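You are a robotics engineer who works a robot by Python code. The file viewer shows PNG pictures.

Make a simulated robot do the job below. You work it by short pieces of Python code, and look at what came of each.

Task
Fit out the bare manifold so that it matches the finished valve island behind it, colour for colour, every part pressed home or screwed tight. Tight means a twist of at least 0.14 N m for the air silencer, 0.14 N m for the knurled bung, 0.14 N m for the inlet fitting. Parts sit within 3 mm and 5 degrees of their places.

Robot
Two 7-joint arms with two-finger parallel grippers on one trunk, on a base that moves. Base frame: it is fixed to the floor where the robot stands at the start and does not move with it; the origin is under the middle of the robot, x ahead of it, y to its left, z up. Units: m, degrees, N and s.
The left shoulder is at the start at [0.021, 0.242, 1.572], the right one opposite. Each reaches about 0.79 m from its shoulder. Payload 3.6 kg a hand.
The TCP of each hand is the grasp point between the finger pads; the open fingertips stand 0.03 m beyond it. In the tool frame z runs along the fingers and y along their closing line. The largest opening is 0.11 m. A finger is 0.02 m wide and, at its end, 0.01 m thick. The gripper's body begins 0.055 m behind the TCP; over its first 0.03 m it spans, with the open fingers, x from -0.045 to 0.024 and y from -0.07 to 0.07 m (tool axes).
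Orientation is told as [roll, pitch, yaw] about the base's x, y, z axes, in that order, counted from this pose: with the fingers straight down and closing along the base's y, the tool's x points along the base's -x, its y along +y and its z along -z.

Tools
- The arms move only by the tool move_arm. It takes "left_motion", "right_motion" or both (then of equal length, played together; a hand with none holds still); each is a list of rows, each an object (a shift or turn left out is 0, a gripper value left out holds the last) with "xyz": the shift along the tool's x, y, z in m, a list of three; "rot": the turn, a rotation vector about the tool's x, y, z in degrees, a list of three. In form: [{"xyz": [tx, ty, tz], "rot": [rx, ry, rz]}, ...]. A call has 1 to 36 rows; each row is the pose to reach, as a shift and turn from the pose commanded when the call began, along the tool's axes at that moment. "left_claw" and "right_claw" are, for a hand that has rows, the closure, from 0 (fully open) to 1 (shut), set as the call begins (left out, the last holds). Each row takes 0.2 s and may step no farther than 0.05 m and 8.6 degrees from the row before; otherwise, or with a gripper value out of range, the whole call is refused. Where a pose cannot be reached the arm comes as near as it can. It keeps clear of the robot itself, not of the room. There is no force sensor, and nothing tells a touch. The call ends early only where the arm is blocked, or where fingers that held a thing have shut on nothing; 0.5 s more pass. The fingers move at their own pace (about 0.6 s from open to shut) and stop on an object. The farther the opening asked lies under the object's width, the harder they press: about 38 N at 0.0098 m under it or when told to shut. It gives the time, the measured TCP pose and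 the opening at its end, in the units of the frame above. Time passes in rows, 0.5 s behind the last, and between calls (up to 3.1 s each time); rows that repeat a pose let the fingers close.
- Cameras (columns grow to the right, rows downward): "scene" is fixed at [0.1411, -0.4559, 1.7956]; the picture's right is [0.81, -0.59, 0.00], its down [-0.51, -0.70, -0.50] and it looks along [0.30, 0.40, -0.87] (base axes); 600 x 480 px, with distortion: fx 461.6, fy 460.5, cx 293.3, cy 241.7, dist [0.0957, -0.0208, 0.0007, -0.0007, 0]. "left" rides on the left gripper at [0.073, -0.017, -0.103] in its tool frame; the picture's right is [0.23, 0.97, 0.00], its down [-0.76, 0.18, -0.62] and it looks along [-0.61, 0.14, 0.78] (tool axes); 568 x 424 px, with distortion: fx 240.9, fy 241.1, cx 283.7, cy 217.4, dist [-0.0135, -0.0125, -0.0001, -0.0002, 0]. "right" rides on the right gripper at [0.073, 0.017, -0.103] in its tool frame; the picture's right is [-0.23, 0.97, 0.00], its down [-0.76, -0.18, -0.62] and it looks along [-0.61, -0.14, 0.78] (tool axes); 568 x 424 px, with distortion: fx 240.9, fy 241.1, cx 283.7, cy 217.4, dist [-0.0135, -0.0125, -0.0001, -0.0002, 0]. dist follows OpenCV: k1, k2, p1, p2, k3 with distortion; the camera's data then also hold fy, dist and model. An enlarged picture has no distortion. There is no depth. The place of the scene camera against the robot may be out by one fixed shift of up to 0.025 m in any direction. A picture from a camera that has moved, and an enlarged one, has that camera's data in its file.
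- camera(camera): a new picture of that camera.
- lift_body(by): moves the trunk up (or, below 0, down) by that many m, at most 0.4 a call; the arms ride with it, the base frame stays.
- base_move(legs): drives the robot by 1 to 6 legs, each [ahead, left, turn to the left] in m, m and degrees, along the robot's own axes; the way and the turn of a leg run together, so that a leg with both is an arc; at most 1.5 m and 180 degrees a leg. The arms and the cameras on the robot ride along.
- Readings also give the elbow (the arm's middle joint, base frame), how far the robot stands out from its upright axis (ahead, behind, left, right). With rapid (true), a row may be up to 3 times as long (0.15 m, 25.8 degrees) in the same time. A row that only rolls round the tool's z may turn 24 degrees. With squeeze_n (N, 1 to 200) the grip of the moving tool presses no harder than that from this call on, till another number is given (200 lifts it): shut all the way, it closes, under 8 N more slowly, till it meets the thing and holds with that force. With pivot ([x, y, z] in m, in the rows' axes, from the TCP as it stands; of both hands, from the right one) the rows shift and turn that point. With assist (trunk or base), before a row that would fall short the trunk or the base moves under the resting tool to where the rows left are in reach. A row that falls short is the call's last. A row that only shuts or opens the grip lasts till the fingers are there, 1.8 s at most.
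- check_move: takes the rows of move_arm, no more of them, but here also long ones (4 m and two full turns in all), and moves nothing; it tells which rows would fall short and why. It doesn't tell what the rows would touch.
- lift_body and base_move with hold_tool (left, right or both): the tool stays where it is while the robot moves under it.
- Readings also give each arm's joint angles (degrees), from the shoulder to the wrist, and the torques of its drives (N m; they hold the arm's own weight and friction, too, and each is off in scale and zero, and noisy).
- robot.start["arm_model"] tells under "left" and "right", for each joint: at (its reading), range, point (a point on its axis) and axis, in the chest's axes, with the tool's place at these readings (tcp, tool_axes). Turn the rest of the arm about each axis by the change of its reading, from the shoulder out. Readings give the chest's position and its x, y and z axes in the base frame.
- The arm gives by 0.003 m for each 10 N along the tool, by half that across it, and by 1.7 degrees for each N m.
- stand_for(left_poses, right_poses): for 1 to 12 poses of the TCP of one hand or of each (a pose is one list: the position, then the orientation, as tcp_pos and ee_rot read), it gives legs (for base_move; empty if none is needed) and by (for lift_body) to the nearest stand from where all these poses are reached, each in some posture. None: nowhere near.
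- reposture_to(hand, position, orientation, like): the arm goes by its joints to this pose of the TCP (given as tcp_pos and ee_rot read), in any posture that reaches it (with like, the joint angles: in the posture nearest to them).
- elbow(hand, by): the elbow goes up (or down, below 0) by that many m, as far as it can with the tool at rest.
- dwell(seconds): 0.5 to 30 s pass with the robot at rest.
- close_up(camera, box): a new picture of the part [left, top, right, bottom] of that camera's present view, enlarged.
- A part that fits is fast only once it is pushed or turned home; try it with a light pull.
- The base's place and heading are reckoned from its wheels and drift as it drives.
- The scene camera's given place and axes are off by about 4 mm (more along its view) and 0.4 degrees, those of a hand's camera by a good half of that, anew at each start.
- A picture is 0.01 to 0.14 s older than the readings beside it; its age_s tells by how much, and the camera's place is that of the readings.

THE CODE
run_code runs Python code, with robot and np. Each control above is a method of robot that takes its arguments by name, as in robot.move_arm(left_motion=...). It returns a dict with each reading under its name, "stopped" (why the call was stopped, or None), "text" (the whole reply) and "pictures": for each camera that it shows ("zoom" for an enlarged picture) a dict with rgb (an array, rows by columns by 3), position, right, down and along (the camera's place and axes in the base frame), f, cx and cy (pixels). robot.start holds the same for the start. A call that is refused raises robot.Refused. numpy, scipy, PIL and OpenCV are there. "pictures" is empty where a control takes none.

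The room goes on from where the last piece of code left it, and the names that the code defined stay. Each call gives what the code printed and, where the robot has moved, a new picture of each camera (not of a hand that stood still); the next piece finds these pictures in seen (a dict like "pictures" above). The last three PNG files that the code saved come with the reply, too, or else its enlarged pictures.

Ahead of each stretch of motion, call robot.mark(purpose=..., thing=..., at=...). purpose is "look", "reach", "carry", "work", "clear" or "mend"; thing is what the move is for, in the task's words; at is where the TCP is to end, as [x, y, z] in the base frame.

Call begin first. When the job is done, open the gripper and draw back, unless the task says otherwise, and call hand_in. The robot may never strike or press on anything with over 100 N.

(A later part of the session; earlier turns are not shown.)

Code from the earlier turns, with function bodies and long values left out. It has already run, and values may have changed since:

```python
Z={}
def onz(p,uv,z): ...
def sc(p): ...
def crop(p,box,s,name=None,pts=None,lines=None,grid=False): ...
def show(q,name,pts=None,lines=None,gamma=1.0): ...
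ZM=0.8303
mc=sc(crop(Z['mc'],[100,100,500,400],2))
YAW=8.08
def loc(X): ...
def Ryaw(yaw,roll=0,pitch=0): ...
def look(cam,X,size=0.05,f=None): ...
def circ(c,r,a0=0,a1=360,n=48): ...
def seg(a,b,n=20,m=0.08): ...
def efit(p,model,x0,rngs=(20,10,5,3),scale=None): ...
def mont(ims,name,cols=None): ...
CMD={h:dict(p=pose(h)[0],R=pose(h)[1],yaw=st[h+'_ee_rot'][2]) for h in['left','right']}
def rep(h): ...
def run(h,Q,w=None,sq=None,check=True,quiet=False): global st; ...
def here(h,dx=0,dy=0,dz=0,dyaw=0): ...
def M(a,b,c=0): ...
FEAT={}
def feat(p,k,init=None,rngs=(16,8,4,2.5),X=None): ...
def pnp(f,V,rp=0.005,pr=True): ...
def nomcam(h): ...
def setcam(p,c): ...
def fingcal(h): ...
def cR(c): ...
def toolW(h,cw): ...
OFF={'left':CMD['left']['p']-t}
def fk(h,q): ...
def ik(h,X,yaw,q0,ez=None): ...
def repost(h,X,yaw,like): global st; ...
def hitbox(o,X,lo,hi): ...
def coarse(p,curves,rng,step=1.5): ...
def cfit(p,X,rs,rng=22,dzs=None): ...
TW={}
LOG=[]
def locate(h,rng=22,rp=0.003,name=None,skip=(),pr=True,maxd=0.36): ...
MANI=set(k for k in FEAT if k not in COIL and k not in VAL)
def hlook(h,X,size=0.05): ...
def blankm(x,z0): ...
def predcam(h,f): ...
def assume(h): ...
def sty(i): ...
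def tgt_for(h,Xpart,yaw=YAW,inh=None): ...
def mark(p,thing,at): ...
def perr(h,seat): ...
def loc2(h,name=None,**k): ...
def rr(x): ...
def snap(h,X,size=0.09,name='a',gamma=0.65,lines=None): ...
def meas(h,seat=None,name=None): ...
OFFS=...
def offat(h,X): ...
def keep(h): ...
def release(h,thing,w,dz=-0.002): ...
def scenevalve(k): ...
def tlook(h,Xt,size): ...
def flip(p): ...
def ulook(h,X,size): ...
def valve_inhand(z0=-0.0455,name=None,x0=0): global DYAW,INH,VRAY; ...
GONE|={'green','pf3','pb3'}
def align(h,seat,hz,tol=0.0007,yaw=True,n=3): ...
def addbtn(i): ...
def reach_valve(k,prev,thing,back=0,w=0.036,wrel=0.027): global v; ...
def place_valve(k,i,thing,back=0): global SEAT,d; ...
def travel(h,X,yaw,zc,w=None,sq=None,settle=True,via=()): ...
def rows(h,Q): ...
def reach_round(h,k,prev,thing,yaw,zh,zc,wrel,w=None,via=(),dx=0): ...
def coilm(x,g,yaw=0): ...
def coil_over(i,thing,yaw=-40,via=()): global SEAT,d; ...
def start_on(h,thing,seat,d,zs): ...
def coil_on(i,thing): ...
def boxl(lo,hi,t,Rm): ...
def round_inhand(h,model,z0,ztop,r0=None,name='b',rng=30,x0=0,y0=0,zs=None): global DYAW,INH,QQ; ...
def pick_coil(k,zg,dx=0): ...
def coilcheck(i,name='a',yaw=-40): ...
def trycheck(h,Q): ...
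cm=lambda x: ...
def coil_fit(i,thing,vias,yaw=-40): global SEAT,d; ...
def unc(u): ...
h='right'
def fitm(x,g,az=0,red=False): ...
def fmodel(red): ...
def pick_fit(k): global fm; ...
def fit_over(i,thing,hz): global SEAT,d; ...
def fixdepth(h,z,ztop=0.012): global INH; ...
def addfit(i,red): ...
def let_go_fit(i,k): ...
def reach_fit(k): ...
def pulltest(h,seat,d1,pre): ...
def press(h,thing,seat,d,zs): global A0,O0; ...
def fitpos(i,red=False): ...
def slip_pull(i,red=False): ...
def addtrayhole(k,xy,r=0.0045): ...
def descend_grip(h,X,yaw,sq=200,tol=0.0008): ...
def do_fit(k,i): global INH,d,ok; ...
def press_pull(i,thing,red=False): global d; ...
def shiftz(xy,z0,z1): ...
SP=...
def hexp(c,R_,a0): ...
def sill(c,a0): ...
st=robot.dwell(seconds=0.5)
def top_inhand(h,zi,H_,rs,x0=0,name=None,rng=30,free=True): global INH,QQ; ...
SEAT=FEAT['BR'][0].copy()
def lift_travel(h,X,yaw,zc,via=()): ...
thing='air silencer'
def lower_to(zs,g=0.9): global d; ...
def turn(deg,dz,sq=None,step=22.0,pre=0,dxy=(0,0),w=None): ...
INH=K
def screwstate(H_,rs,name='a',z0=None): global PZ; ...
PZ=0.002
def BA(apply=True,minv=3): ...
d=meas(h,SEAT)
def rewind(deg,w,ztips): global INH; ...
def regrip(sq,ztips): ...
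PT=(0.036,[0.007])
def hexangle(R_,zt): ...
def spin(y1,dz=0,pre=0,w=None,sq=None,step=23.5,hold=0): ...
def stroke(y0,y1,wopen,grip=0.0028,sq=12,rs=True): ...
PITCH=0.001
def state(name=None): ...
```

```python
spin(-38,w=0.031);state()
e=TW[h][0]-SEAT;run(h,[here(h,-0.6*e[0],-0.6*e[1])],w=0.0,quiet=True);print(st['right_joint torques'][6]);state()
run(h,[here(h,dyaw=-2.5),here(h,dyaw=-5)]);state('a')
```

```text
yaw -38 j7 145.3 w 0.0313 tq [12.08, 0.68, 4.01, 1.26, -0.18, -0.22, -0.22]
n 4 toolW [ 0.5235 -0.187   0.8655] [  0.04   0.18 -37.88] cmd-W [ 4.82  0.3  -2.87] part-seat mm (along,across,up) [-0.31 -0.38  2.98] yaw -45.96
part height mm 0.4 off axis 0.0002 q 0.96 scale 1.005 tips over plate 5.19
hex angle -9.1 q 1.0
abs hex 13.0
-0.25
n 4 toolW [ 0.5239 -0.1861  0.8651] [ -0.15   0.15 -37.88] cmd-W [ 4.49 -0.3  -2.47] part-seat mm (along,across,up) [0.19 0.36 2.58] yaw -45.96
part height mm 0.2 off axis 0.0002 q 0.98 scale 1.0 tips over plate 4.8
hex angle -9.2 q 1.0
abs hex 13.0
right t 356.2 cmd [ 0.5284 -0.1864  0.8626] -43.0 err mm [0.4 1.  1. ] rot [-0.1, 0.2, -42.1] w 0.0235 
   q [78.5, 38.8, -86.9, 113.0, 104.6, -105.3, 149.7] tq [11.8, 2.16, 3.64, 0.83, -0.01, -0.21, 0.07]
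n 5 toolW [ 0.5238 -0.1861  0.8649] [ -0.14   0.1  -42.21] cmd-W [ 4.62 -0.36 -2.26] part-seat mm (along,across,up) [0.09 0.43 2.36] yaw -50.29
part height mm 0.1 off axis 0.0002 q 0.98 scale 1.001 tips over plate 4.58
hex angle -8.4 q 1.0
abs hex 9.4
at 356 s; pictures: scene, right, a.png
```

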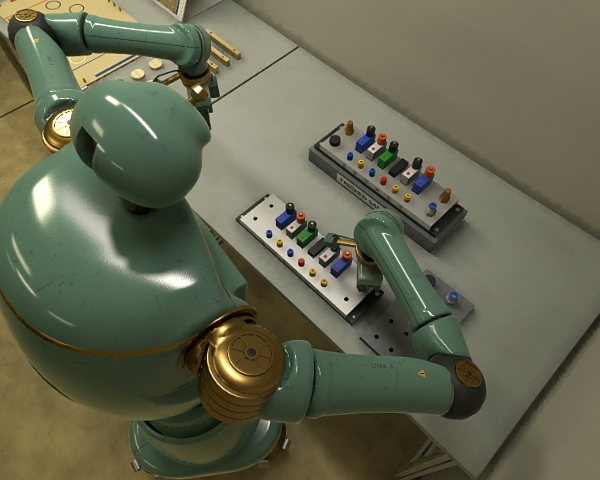

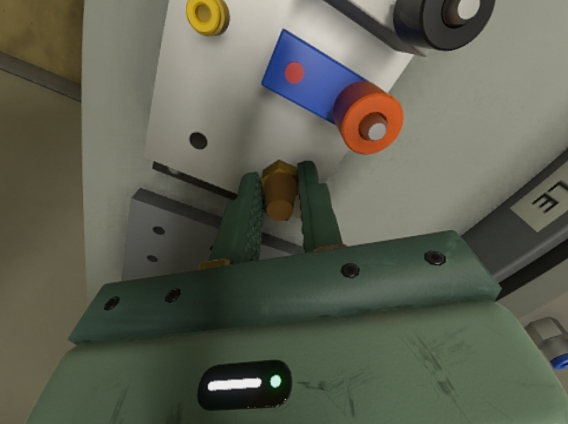

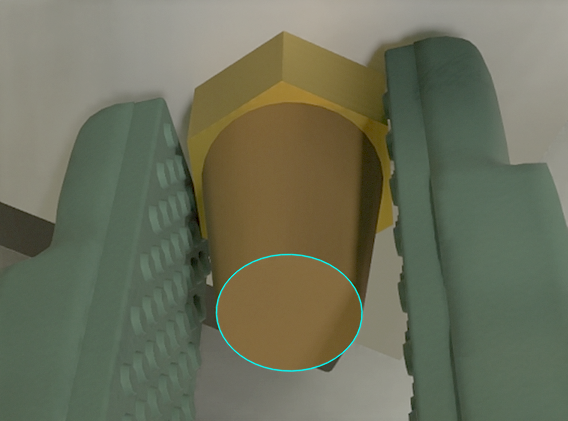

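```python
release(h,'air silencer',0.035,dz=0.001);state()
FEAT['sBR']=(FEAT['BR'][0]+[0,0,0.0362],[0.007])
FEAT['inlet']=(FEAT['inlet'][0],[0.0083])
X=SP['inlet'].copy();X[2]=0.88;mark('reach','inlet fitting',X-[0,0,0.03])
YD=0.15;travel(h,X,YAW+120,0.925);YD=0;loc2(h,name='b');c=SP['inlet'];snap(h,c+[0,0,0.015],0.04,lines=[hexp(c,0.013,YAW),hexp(c+[0,0,0.014],0.013,YAW),circ(c+[0,0,0.03],0.0083)])
```

```text
released 0.0355
n 5 toolW [ 0.524  -0.1863  0.8656] [ -0.07   0.19 -43.23] cmd-W [ 4.48 -0.16 -1.95] part-seat mm (along,across,up) [0.2  0.27 3.06] yaw -51.31
part height mm 0.3 off axis 0.0002 q 0.98 scale 1.005 tips over plate 5.27
hex angle -7.2 q 1.0
abs hex 9.5
right t 362.1 cmd [ 0.6628 -0.3272  0.8801] 128.1 err mm [-0.9  0.3 -0.2] rot [0.0, -0.2, 128.1] w 0.0355 
   q [63.4, 36.4, -48.8, 80.1, 103.3, -125.9, -53.3] tq [14.03, 2.5, 3.58, 2.52, -0.27, -0.19, -0.24]
locate right {'ty3': 0.04, 'tb2': 0.12, 'silB': 0.13, 'inlet': 0.06}
  toolW [ 0.6582 -0.328   0.8811] [  0.04  -0.19 128.13] cmd-W [ 4.64  0.75 -1.06] camread-W [ 6.26  2.33 -0.2 ] dr [-0.02  0.    0.04]
at 362 s; pictures: scene, right, b.png, a.png
```

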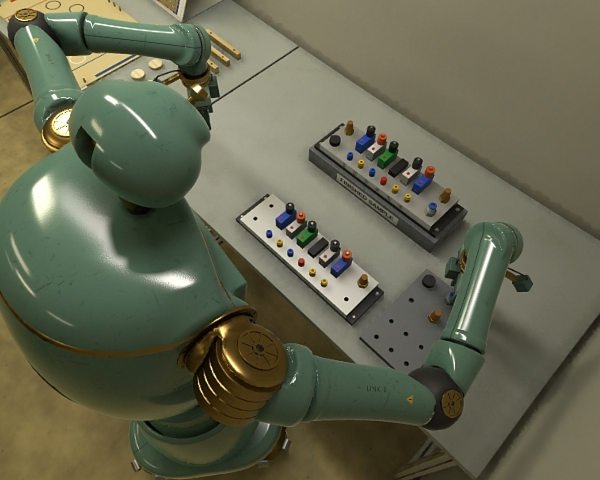

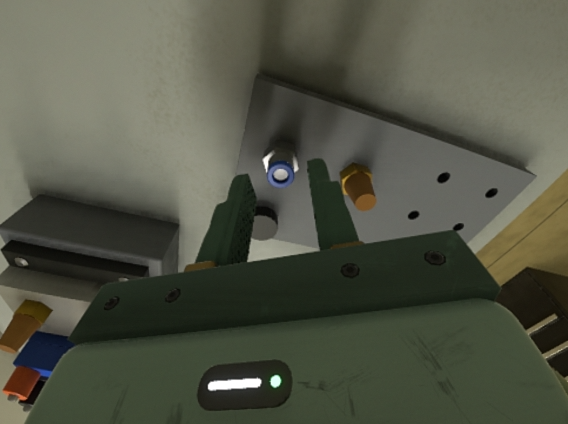

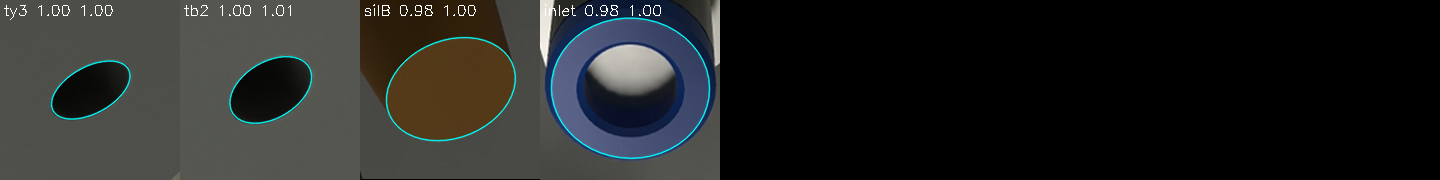

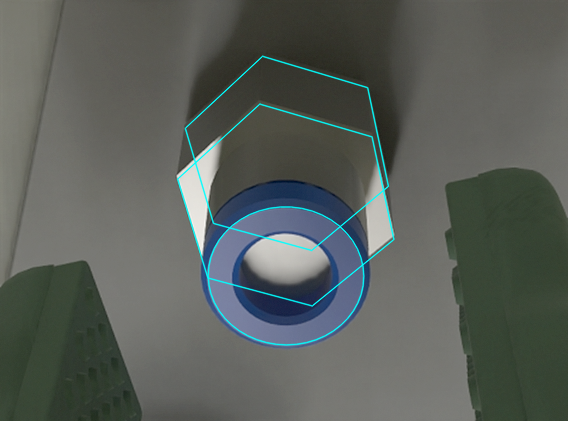

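```python
def pick_screw(k,zt,wr):
    keep(h);X=np.r_[FEAT[k][0][:2],0.816+0.03+zt];descend_grip(h,X,TW[h][2][2] if k=='bung' else YAW+120,tol=0.001);GONE.add(k);meas(h);zi=TW[h][0][2]-0.816;print('zi',zi)
    im=top_inhand(h,zi,*PT);assert wr[0]<st['right_width']<wr[1] and QQ>0.7;return im
def carry_screw(port,Y0,zc,via=()):
    global SEAT,d
    SEAT=FEAT[port][0].copy();GONE.add(port);X=SEAT-Ryaw(Y0)@INH;mark('carry',thing,X)
    lift_travel(h,X+[0,0,0.017],Y0,zc,via);im=top_inhand(h,INH[2],*PT);d=meas(h,SEAT,name='b');keep(h);return im
thing='inlet fitting';PT=(0.0303,[0.0083,0.0057]);HX=(0.013,0.014)
i1=pick_screw('inlet',0.004,(0.021,0.027));i2=carry_screw('FR',278,0.925);mont([i1,i2],'a')
```

```text
n 3 toolW [ 0.6571 -0.3292  0.8501] [  0.04  -0.21 128.14] cmd-W [ 5.7   1.8  -1.12] 
trim [-0.0011 -0.0011  0.0001]
right t 364.0 cmd [ 0.6638 -0.3265  0.8489] 128.0 err mm [ 0.3 -0.5 -0.3] rot [0.0, -0.2, 128.1] w 0.0245 
   q [60.3, 35.0, -48.2, 77.6, 97.5, -121.0, -58.1] tq [14.18, 3.22, 3.57, 2.85, -0.25, -0.21, -0.25]
n 2 toolW [ 0.6585 -0.3285  0.8495] [  0.11  -0.17 128.1 ] cmd-W [ 5.28  2.   -0.63] 
zi 0.03352266527939041
in hand [ -0.1   -0.13 -32.57] k 0.994 0.989 q 0.88
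right t 368.7 cmd [ 0.4749 -0.1933  0.8793] 278.0 err mm [-0.7  0.1  0.2] rot [0.0, 0.2, -81.9] w 0.0245 
   q [51.8, 36.8, -57.5, 126.1, 114.4, -141.6, -150.1] tq [9.99, 1.27, 3.27, 2.27, -0.24, -0.19, -0.24]
in hand [ -0.15  -0.17 -32.42] k 1.003 0.994 q 0.89
n 3 toolW [ 0.4703 -0.1935  0.8803] [  0.06   0.2  -82.01] cmd-W [ 4.6   0.26 -1.02] part-seat mm (along,across,up) [ 0.03  0.83 17.61] yaw -90.09
at 369 s; pictures: scene, right, b.png, a.png
```

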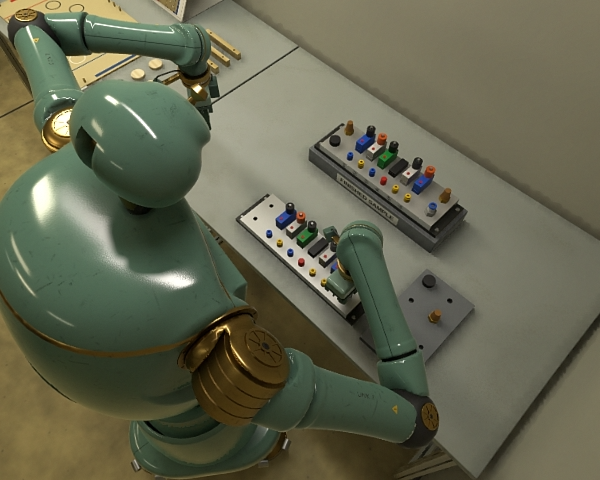

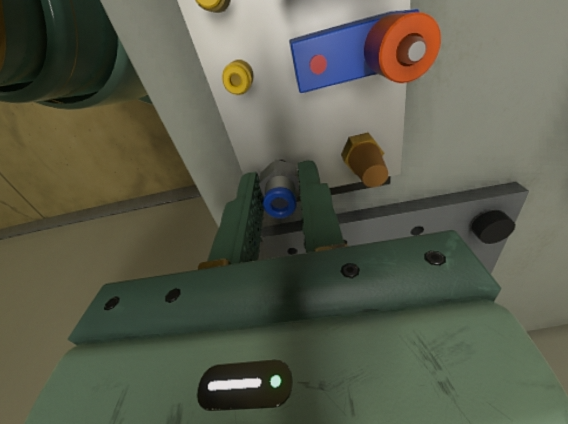

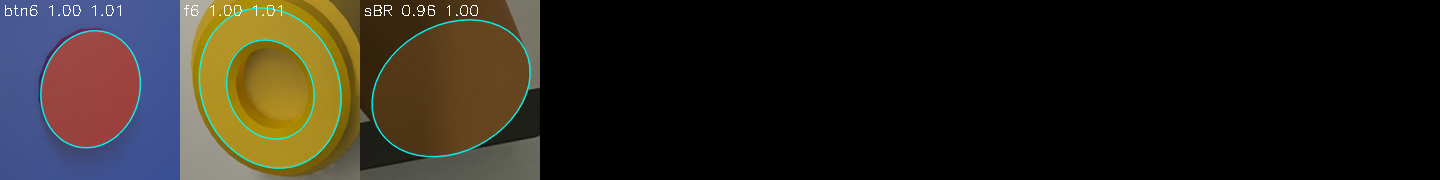

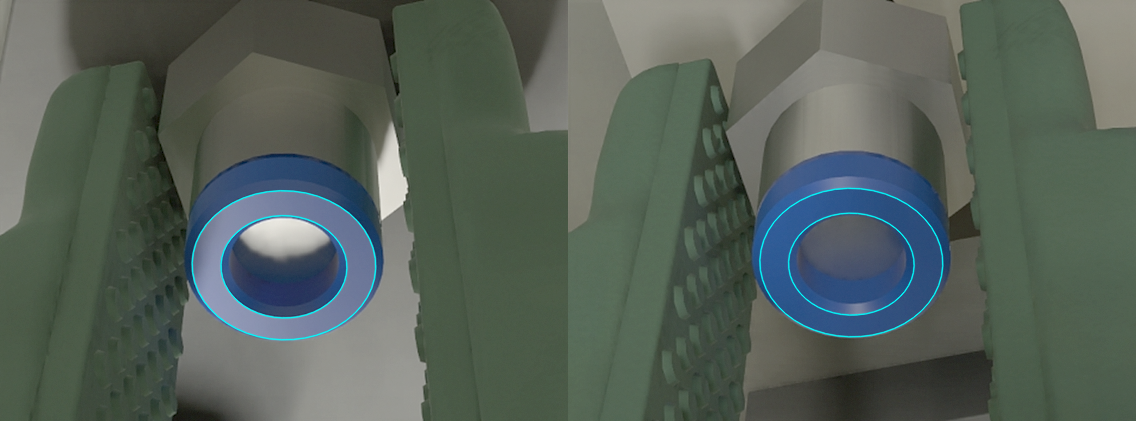

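```python
def set_on():
    global d,PZ,TOT
    assert len(LOG[-1]['V'])>=3
    d=align(h,SEAT,0.0145,tol=0.0018,yaw=False,n=2)
    d=start_on(h,thing,SEAT,d*[0.9,0.9,1],[min(0.0145,d[2]),0.013,0.011,0.009,0.007])
    a=here(h,-0.6*d[0],-0.6*d[1]);a[2]=TW[h][0][2]-d[2]-0.0005;run(h,[a+[0,0,z,0] for z in[0.0045,0.0025]]);OFF[h][2]=-0.002;d=meas(h,SEAT);PZ=0.004;TOT=0
    assert 0.003<d[2]<0.0056
def first_stroke(y1):
    global TOT,PZ
    y0=CMD[h]['yaw'];spin(y1,dz=-PITCH*(y0-y1)/360,sq=20);TOT+=y0-y1;PZ-=PITCH*(y0-y1)/360;print('total',TOT);return state()
def next_stroke(y0,y1,wopen,sq=20):
    global TOT,PZ
    hz=max(0.0041-TOT/360*PITCH,0);zt=ZM+0.03+hz+0.0035-0.001
    spin(y0,pre=zt-CMD[h]['p'][2],w=wopen);dz=-min(PITCH*(y0-y1)/360,hz)
    spin(y1,dz=dz,pre=-0.0007,w=0.0,sq=sq);TOT+=y0-y1;PZ=hz+dz;print('total',TOT,'expected height',round(PZ*1e3,2));return state()
set_on();i0=state();i1=first_stroke(-40);i2=next_stroke(286,-40,0.034);mont([i0,i1,i2],'a')
```

```text
part-seat mm (along,across,up) [ 0.03  0.83 17.61] yaw -90.09
n 3 toolW [ 0.47   -0.1948  0.8712] [  0.12   0.1  -82.04] cmd-W [ 5.04  0.74 -2.5 ] part-seat mm (along,across,up) [-0.46 -0.39  8.48] yaw -90.12
right t 370.9 cmd [ 0.4752 -0.1937  0.8647] 278.0 err mm [ 0.5 -0.3  2.1] rot [0.0, 0.2, -82.0] w 0.0245 
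   q [48.9, 36.4, -56.4, 125.0, 111.0, -140.9, -152.7] tq [9.63, 1.73, 2.55, 1.79, -0.33, -0.35, -0.22]
n 3 toolW [ 0.4706 -0.1944  0.8676] [  0.05   0.14 -82.11] cmd-W [ 4.67  0.7  -2.88] part-seat mm (along,across,up) [ 0.15 -0.14  4.88] yaw -90.19
n 3 toolW [ 0.4706 -0.1945  0.8676] [  0.04   0.14 -82.11] cmd-W [ 4.67  0.7  -2.86] part-seat mm (along,across,up) [ 0.15 -0.15  4.86] yaw -90.19
part height mm 4.7 off axis 0.0001 q 0.86 scale 1.004 tips over plate 7.29
hex angle 0.6 q 0.97
abs hex 38.5
yaw -40 j7 156.2 w 0.0246 tq [10.16, 1.79, 2.94, 1.3, -0.36, -0.15, -0.23]
total 318.0
n 3 toolW [ 0.4708 -0.1942  0.8665] [ -0.03   0.18 -40.22] cmd-W [ 4.48  0.46 -2.62] part-seat mm (along,across,up) [ 0.2  -0.1   3.74] yaw -48.3
part height mm 3.7 off axis 0.0001 q 0.85 scale 0.993 tips over plate 6.17
hex angle 0.6 q 0.97
abs hex 20.3
yaw 286 j7 -159.3 w 0.0337 tq [9.97, 1.99, 2.84, 2.46, -0.23, -0.19, -0.2]
yaw -40 j7 156.7 w 0.025 tq [10.07, 1.54, 2.85, 1.38, -0.28, -0.15, -0.24]
total 644.0 expected height 2.31
n 3 toolW [ 0.47   -0.1935  0.8672] [ -0.24   0.01 -40.01] cmd-W [ 5.2  -0.2  -2.78] part-seat mm (along,across,up) [-0.44  0.5   4.47] yaw -48.09
part height mm 2.8 off axis 0.0001 q 0.86 scale 1.001 tips over plate 6.9
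hex angle 35.0 q 0.86
abs hex 55.0
at 382 s; pictures: scene, right, a.png
```

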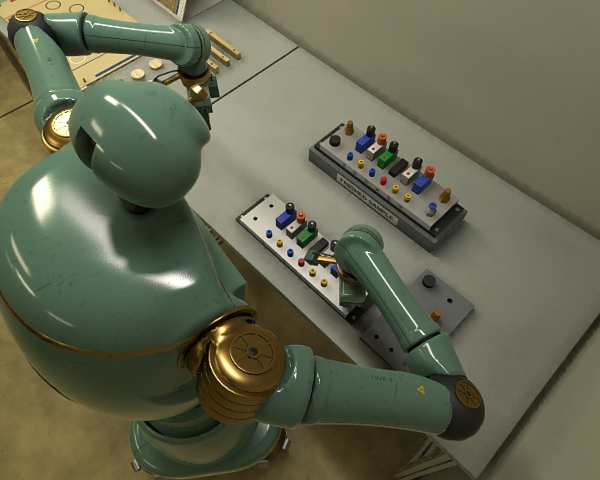

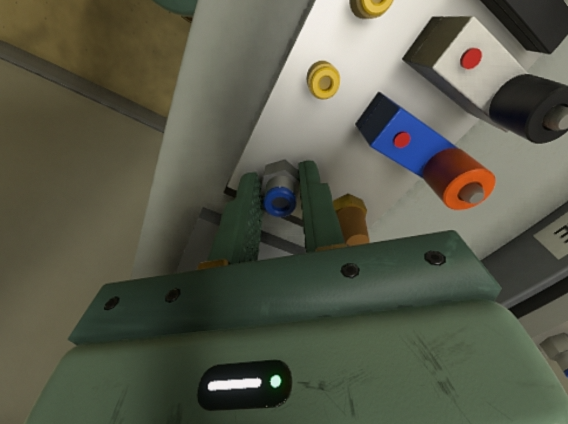

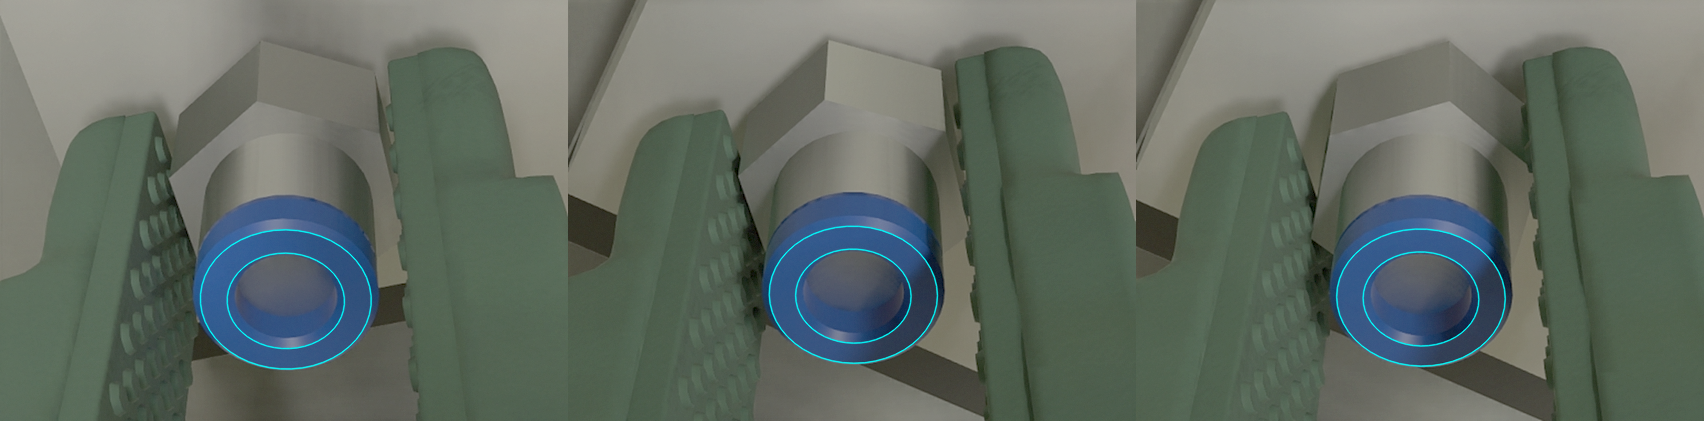

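```python
def tq7():return st['right_joint torques'][6]+0.24
def tighten(y0,first,wopen,ymin):
    """last stroke: run on with the full grip until the wrist torque passes 0.25 N m"""
    global TOT,PZ
    zt=ZM+0.03+0.0035-0.0008;spin(y0,pre=zt-CMD[h]['p'][2],w=wopen);spin(y0-first,dz=-PITCH*first/360,pre=-0.0005,w=0.0,sq=200);TOT+=first
    while tq7()<0.25:
        s_=14 if tq7()<0.07 else (8 if tq7()<0.17 else 4)
        if CMD[h]['yaw']-s_<ymin or TOT>1620:print('out of range');break
        run(h,[here(h,dyaw=-s_)],quiet=True);TOT+=s_;print(TOT,round(tq7(),2),end=' | ')
    PZ=0.0003;print('total',TOT,'torque',round(tq7(),2));return state()
i0=next_stroke(286,-40,0.034);assert tq7()<0.1
i1=next_stroke(286,-40,0.034);assert tq7()<0.1
i2=tighten(220,1455-TOT,0.034,-45);mont([i0,i1,i2],'a')
```

```text
yaw 286 j7 -159.9 w 0.0338 tq [9.76, 1.91, 3.01, 2.85, -0.27, -0.2, -0.21]
yaw -40 j7 156.6 w 0.0246 tq [10.88, 2.26, 3.26, 0.72, -0.74, -0.39, -0.21]
total 970.0 expected height 1.41
n 3 toolW [ 0.4701 -0.1936  0.8659] [ -0.07   0.23 -40.32] cmd-W [ 5.18 -0.19 -2.39] part-seat mm (along,across,up) [-0.44  0.64  3.16] yaw -48.4
part height mm 1.8 off axis 0.0001 q 0.85 scale 0.997 tips over plate 5.59
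hex angle 7.6 q 1.0
abs hex 27.3
yaw 286 j7 -160.2 w 0.0339 tq [10.1, 1.33, 2.86, 2.37, -0.19, -0.2, -0.22]
yaw -40 j7 156.0 w 0.0249 tq [11.32, 2.55, 4.17, 0.56, -0.79, -0.53, -0.23]
total 1296.0 expected height 0.5
n 3 toolW [ 0.4698 -0.1933  0.8642] [ -0.16   0.19 -40.02] cmd-W [ 5.48 -0.41 -1.56] part-seat mm (along,across,up) [-0.73  0.86  1.44] yaw -48.1
part height mm 1.0 off axis 0.0001 q 0.83 scale 1.001 tips over plate 3.86
hex angle -18.9 q 1.0
abs hex 1.1
yaw 220 j7 -98.2 w 0.0338 tq [9.67, 1.99, 3.44, 2.47, -0.27, -0.21, -0.27]
yaw 61.0 j7 56.2 w 0.0247 tq [11.65, 0.97, 4.14, 1.34, -0.57, -0.11, 0.03]
total 1455.0 torque 0.27
n 3 toolW [ 0.4686 -0.1953  0.8645] [-0.01 -0.   61.59] cmd-W [ 6.64  1.54 -2.42] part-seat mm (along,across,up) [-1.73 -1.16  1.75] yaw 53.51
part height mm 1.8 off axis 0.0007 q 0.78 scale 1.013 tips over plate 4.18
hex angle -23.0 q 0.81
abs hex 38.6
at 405 s; pictures: scene, right, a.png
```

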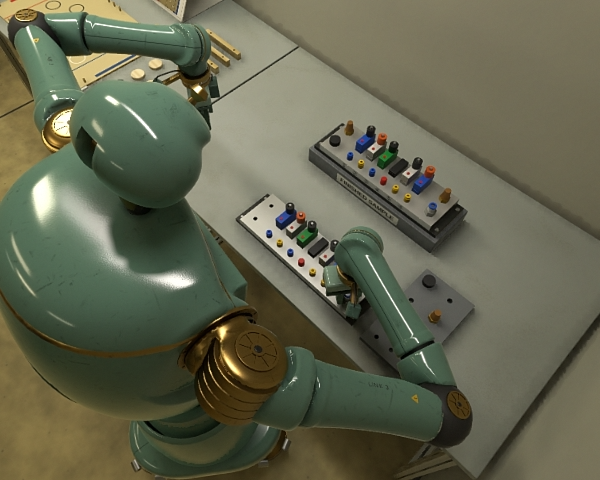

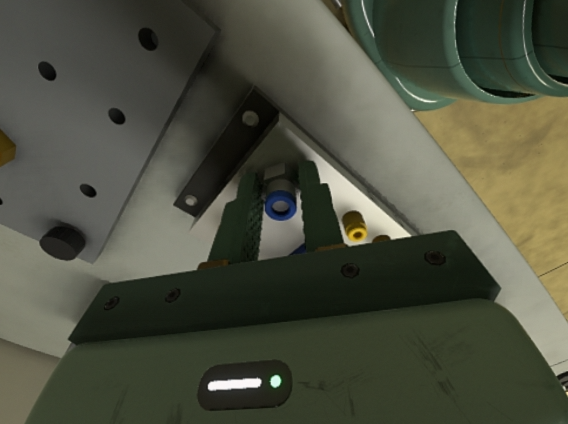

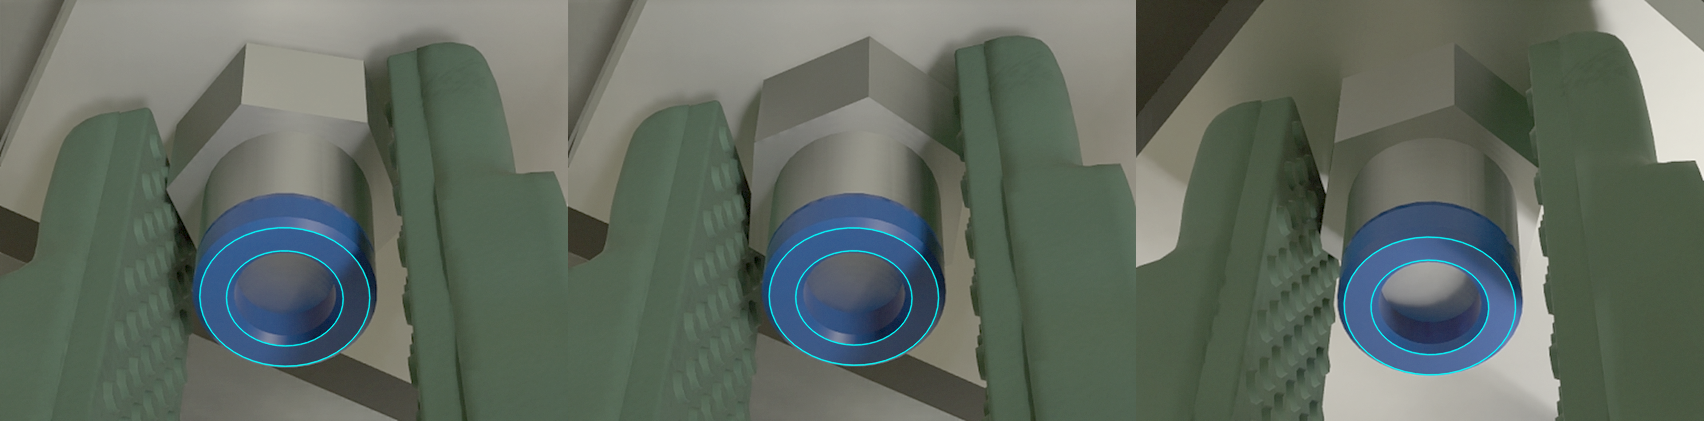

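```python
locate(h,rng=30,name='b',rp=0.005);state()
run(h,[here(h,dyaw=-3)]);print(tq7());state()
release(h,thing,0.035,dz=0.001);state('a')
```

```text
locate right {'tb1': 0.24, 'ty1': 0.16, 'bung': 0.09}
  toolW [ 0.4686 -0.1953  0.8644] [-0.03 -0.01 61.61] cmd-W [ 6.67  1.58 -2.32] camread-W [ 6.17  2.53 -0.39] dr [-0.02 -0.05  0.1 ]
n 3 toolW [ 0.4686 -0.1953  0.8644] [-0.01 -0.01 61.59] cmd-W [ 6.63  1.54 -2.39] part-seat mm (along,across,up) [-1.71 -1.16  1.72] yaw 53.51
part height mm 1.8 off axis 0.0007 q 0.78 scale 1.0 tips over plate 4.15
hex angle -23.2 q 0.79
abs hex 38.4
right t 405.3 cmd [ 0.4752 -0.1937  0.8621] 58.0 err mm [-0.3 -1.3  0.3] rot [0.0, 0.1, 58.6] w 0.0247 
   q [67.5, 42.5, -78.6, 124.9, 103.6, -115.7, 58.9] tq [10.84, 1.53, 3.67, 1.26, -0.37, -0.15, 0.14]
0.38
n 4 toolW [ 0.4693 -0.1952  0.8633] [-0.11 -0.01 58.6 ] cmd-W [ 5.95  1.41 -1.23] part-seat mm (along,across,up) [-0.99 -1.16  0.56] yaw 50.52
part height mm 0.7 off axis 0.0001 q 0.72 scale 0.988 tips over plate 2.99
hex angle -20.1 q 0.83
abs hex 38.5
released 0.0354
n 3 toolW [ 0.4701 -0.1944  0.8654] [-0.04  0.06 58.09] cmd-W [ 5.09  0.63 -2.3 ] part-seat mm (along,across,up) [-0.1  -0.52  2.63] yaw 50.01
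part height mm 1.0 off axis 0.0007 q 0.79 scale 1.007 tips over plate 5.06
hex angle -19.4 q 0.74
abs hex 38.6
at 406 s; pictures: scene, right, b.png, a.png
```

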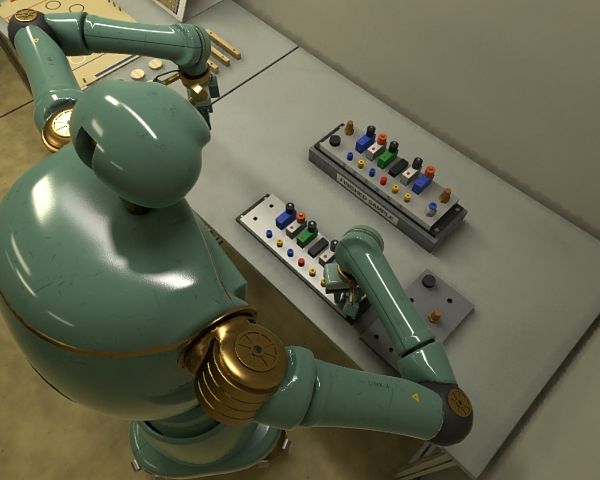

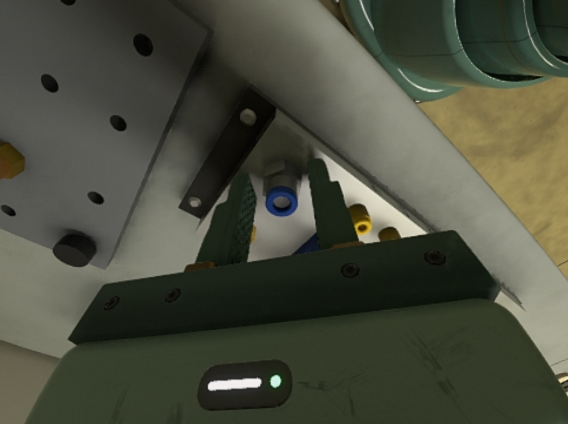

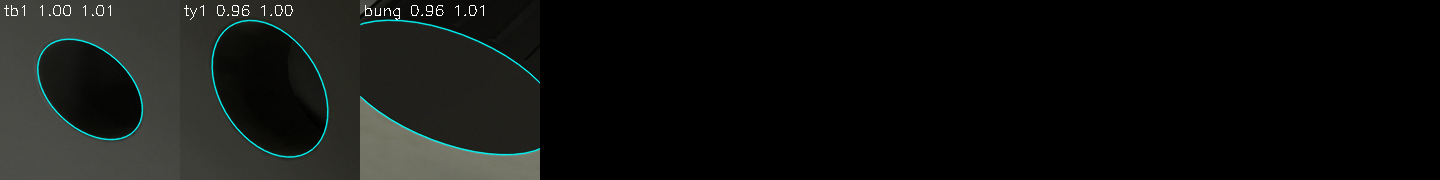

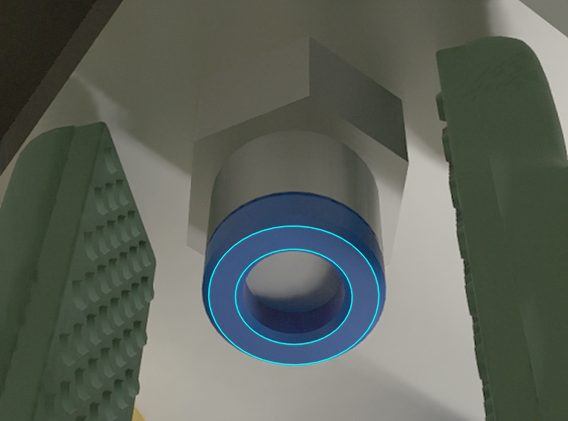

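```python
thing='air silencer';X=np.r_[FEAT['silB'][0][:2],0.878];mark('reach',thing,X-[0,0,0.028])
YD=0.1;travel(h,X,YAW+120,0.92);YD=0;loc2(h);c=np.r_[X[:2],0.816];i1=show(hlook(h,c+[0,0,0.015],0.04),None,lines=sill(c,YAW),gamma=0.6)
p=look('scene',M(0.036,-0.15,0.01));mont([i1,show(crop(p,[130,100,470,372],2.2),None,lines=[circ(M(0.009,-0.15,0.0305),0.0083),circ(M(0.063,-0.15,0.0362),0.007)],gamma=0.7)],'a')
```

```text
right t 408.9 cmd [ 0.6038 -0.3361  0.8778] 128.1 err mm [0.2 0.7 1.3] rot [0.3, 0.0, 128.1] w 0.0354 
   q [59.4, 47.1, -52.2, 97.1, 107.5, -122.9, -46.3] tq [12.06, 3.62, 3.98, 2.07, -0.28, -0.2, -0.22]
locate right {'tr': 0.06, 'ty3': 0.07, 'tb2': 0.14, 'silB': 0.05}
  toolW [ 0.5995 -0.3366  0.8788] [  0.37  -0.07 128.07] cmd-W [ 4.33  0.52 -0.99] camread-W [ 4.37  2.4  -0.04] dr [ 0.   -0.01 -0.  ]
at 409 s; pictures: scene, right, a.png
```

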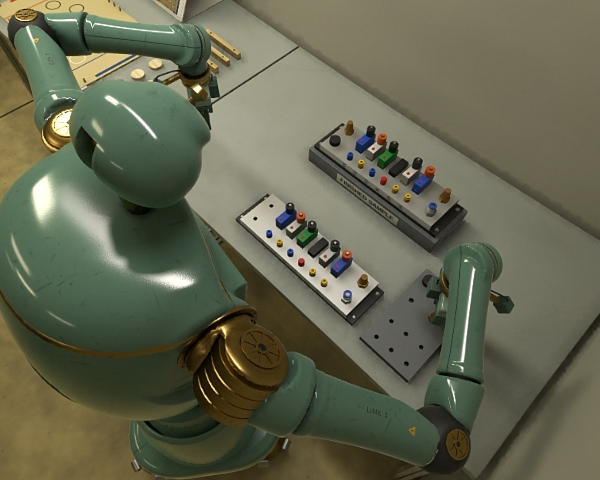

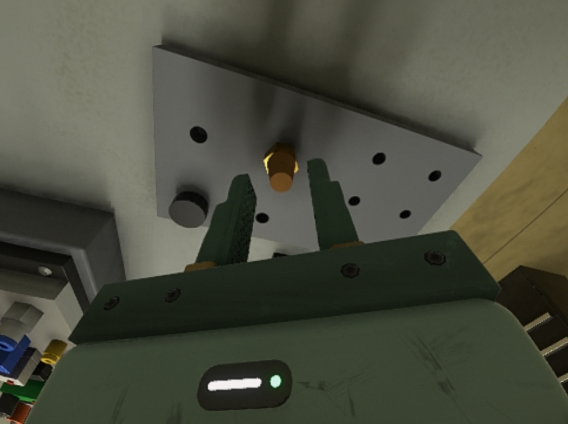

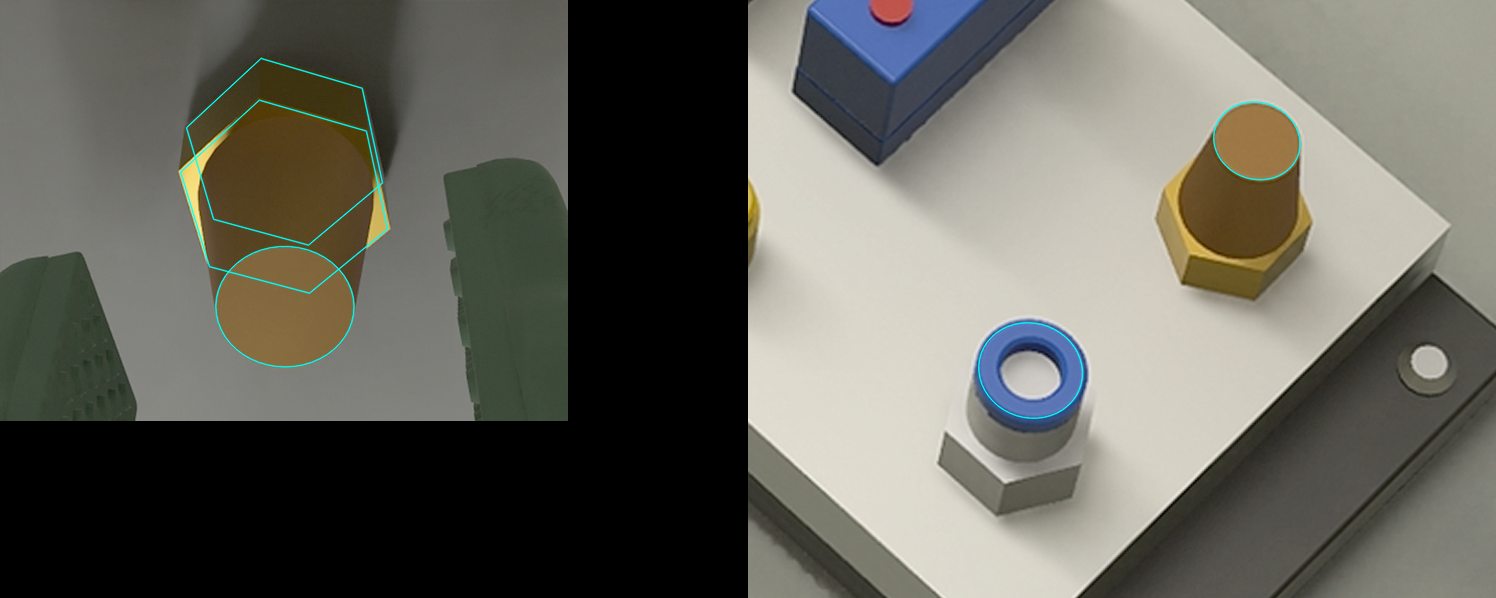

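```python
ZTR=0.816
for k in['inlet','silA']:addtrayhole(k,FEAT[k][0],0.006)
PT=(0.036,[0.007]);HX=(0.0125,0.012)
i1=pick_screw('silB',0.0036,(0.021,0.026));i2=carry_screw('BL',248.2,0.94,via=[[0.56,-0.05,0.945,205]]);mont([i1,i2],'a')
```

```text
tray hole inlet [ 0.39 -0.4   0.  ] 0.00603 1.0
tray hole silA [ 0.11 -0.37  0.  ] 0.006 1.0
n 4 toolW [ 0.599  -0.3383  0.8497] [  0.29  -0.05 128.04] cmd-W [ 4.48  1.8  -1.09] 
trim [-0.0001 -0.0013  0.0001]
right t 410.8 cmd [ 0.6036 -0.3354  0.8485] 128.1 err mm [-0.  -1.3  0.1] rot [-0.2, -0.3, 128.0] w 0.0234 
   q [55.4, 46.3, -51.2, 95.4, 101.9, -118.2, -50.6] tq [12.36, 4.16, 3.94, 2.16, -0.19, -0.27, -0.26]
n 4 toolW [ 0.5984 -0.338   0.8503] [ -0.28  -0.29 128.04] cmd-W [ 5.22  2.59 -1.77] 
zi 0.03429718894801803
in hand [  0.34  -0.23 -32.91] k 0.994 0.979 q 0.98
right t 414.8 cmd [0.4856 0.1105 0.8797] 248.2 err mm [-0.3 -0.4 -0. ] rot [-0.1, -0.1, -111.6] w 0.0234 
   q [68.0, -15.7, -75.9, 76.3, 100.8, -128.7, -118.1] tq [11.6, -5.4, 3.54, 2.56, -0.28, -0.16, -0.3]
in hand [  0.37  -0.23 -32.87] k 1.007 0.992 q 0.96
n 0 toolW [0.4819 0.1107 0.8802] [  -0.06   -0.13 -111.65] cmd-W [ 3.77 -0.28 -0.47] part-seat mm (along,across,up) [-0.08 -0.08 17.04] yaw -119.73
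at 415 s; pictures: scene, right, a.png
```

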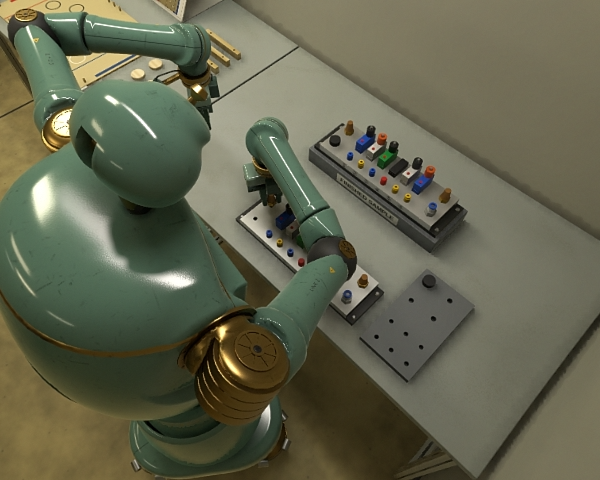

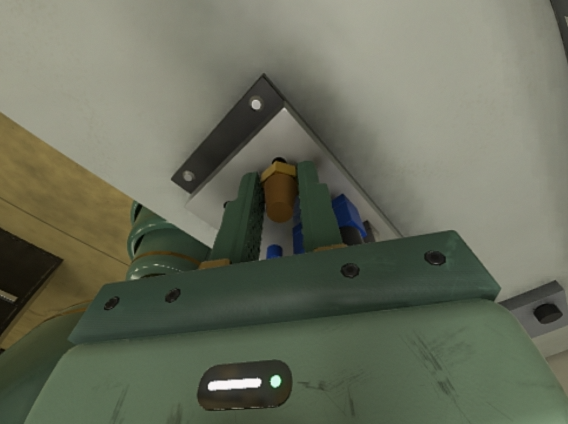

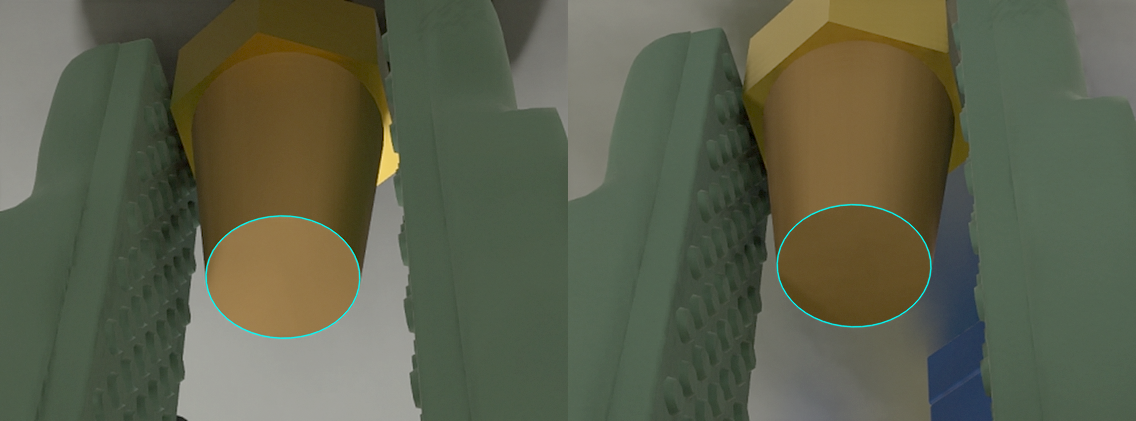

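```python
OFFS['right'].pop();LOG.pop()
pm=sc(Z['m0'])
def rectM(x):return [seg(M(x[0],x[2]),M(x[0],x[3]),60,0.02),seg(M(x[1],x[2]),M(x[1],x[3]),60,0.02),seg(M(x[0],x[2]),M(x[1],x[2]),30),seg(M(x[0],x[3]),M(x[1],x[3]),30)]
RM,q=efit(pm,rectM,[-0.019,0.089,-0.1755,0.1755],(4,2,1.5));print(RM*1e3,q)
for z in[-0.018,-0.015]:print(z,[(loc(onz(pm,u,ZM+z))*1e3).round(1) for u in[(154,41),(77,103),(522,357),(444,434)]],(loc(onz(mc,(585,70),ZM+z))*1e3).round(2),(loc(onz(mc,(235,421),ZM+z))*1e3).round(2))
ims=[]
for X in[M(RM[1]-0.005,RM[3]+0.002,-0.005),M(RM[0]+0.005,RM[3]+0.002,-0.005),SEAT]:
    ims.append(show(hlook(h,X,0.05),None,lines=rectM(RM)+[circ(SEAT,0.0052)],gamma=0.6))
mont(ims,'a')
```

```text
[ -19.0581   90.8809 -175.1639  175.3593] 1.0
-0.018 [array([ 78.4, 188.2, -18. ]), array([ -2.3, 187.2, -18. ]), array([  77.4, -185.8,  -18. ]), array([  -2.9, -185.3,  -18. ])] [  77.46 -185.42  -18.01] [  -2.73 -185.53  -18.01]
-0.015 [array([ 77.1, 186.5, -15. ]), array([ -3.4, 185.5, -15. ]), array([  76. , -186.3,  -15. ]), array([  -4. , -185.8,  -15. ])] [  76.12 -185.94  -15.01] [  -3.82 -186.05  -15.01]
at 415 s; pictures: a.png
```

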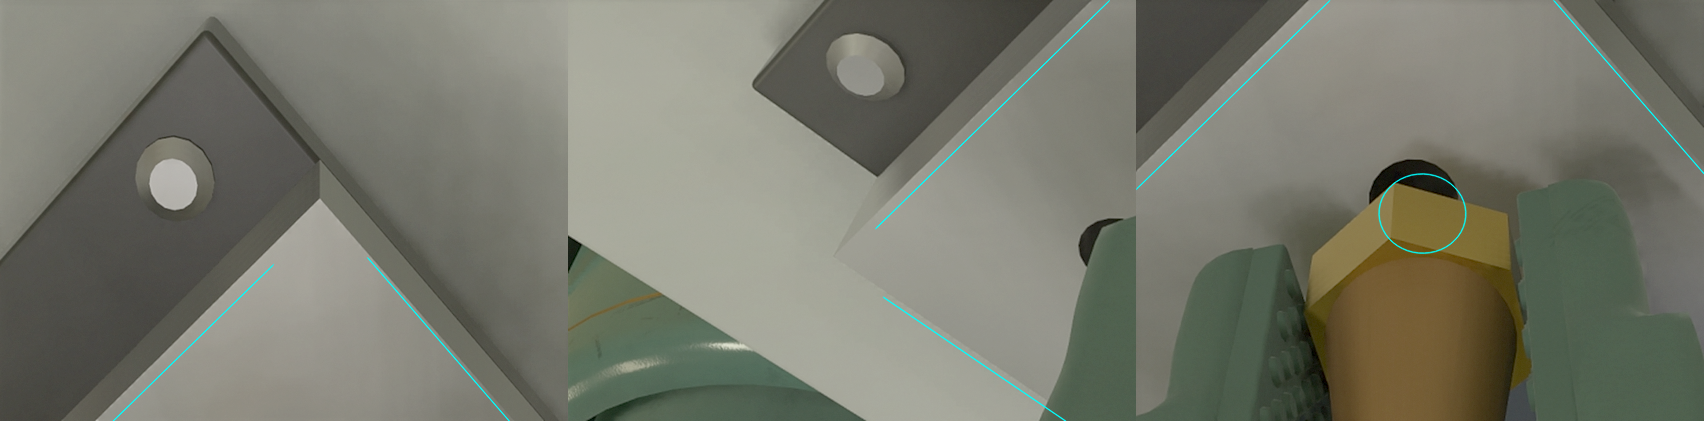

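```python
for nm,a_,b_ in[('cBL',0.076,0.186),('cFL',-0.004,0.186),('cBR',0.076,-0.186),('cFR',-0.004,-0.186)]:FEAT[nm]=(M(a_,b_,-0.015),[0.003]);MANI.add(nm)
d=meas(h,SEAT,name='b');ims=[]
for X in[M(RM[1]-0.005,RM[3]+0.002,-0.005),M(RM[0]+0.015,RM[3]-0.005,-0.005),SEAT]:
    ims.append(show(hlook(h,X,0.05),None,lines=rectM([-0.019,0.091,-0.175,0.175])+[circ(SEAT,0.0053),circ(FEAT['FL'][0],0.0053)],gamma=0.6))
mont(ims,'a')
for y in[-25,-35,290,300]:
    a=here(h);Q=[a+[0,0,-0.012*k,(y-a[3])*k] for k in np.linspace(0.07,1,14)];print(y,end=' ');trycheck(h,np.array(Q))
```

```text
n 2 toolW [0.482  0.109  0.8812] [  -0.04   -0.13 -111.81] cmd-W [ 3.63  1.47 -1.42] part-seat mm (along,across,up) [-0.18 -1.83 17.99] yaw -119.89
-25 14 every row is in reach
-35 14 every row is in reach
290 14 every row is in reach
300 14 every row is in reach
at 415 s; pictures: scene, b.png, a.png
```

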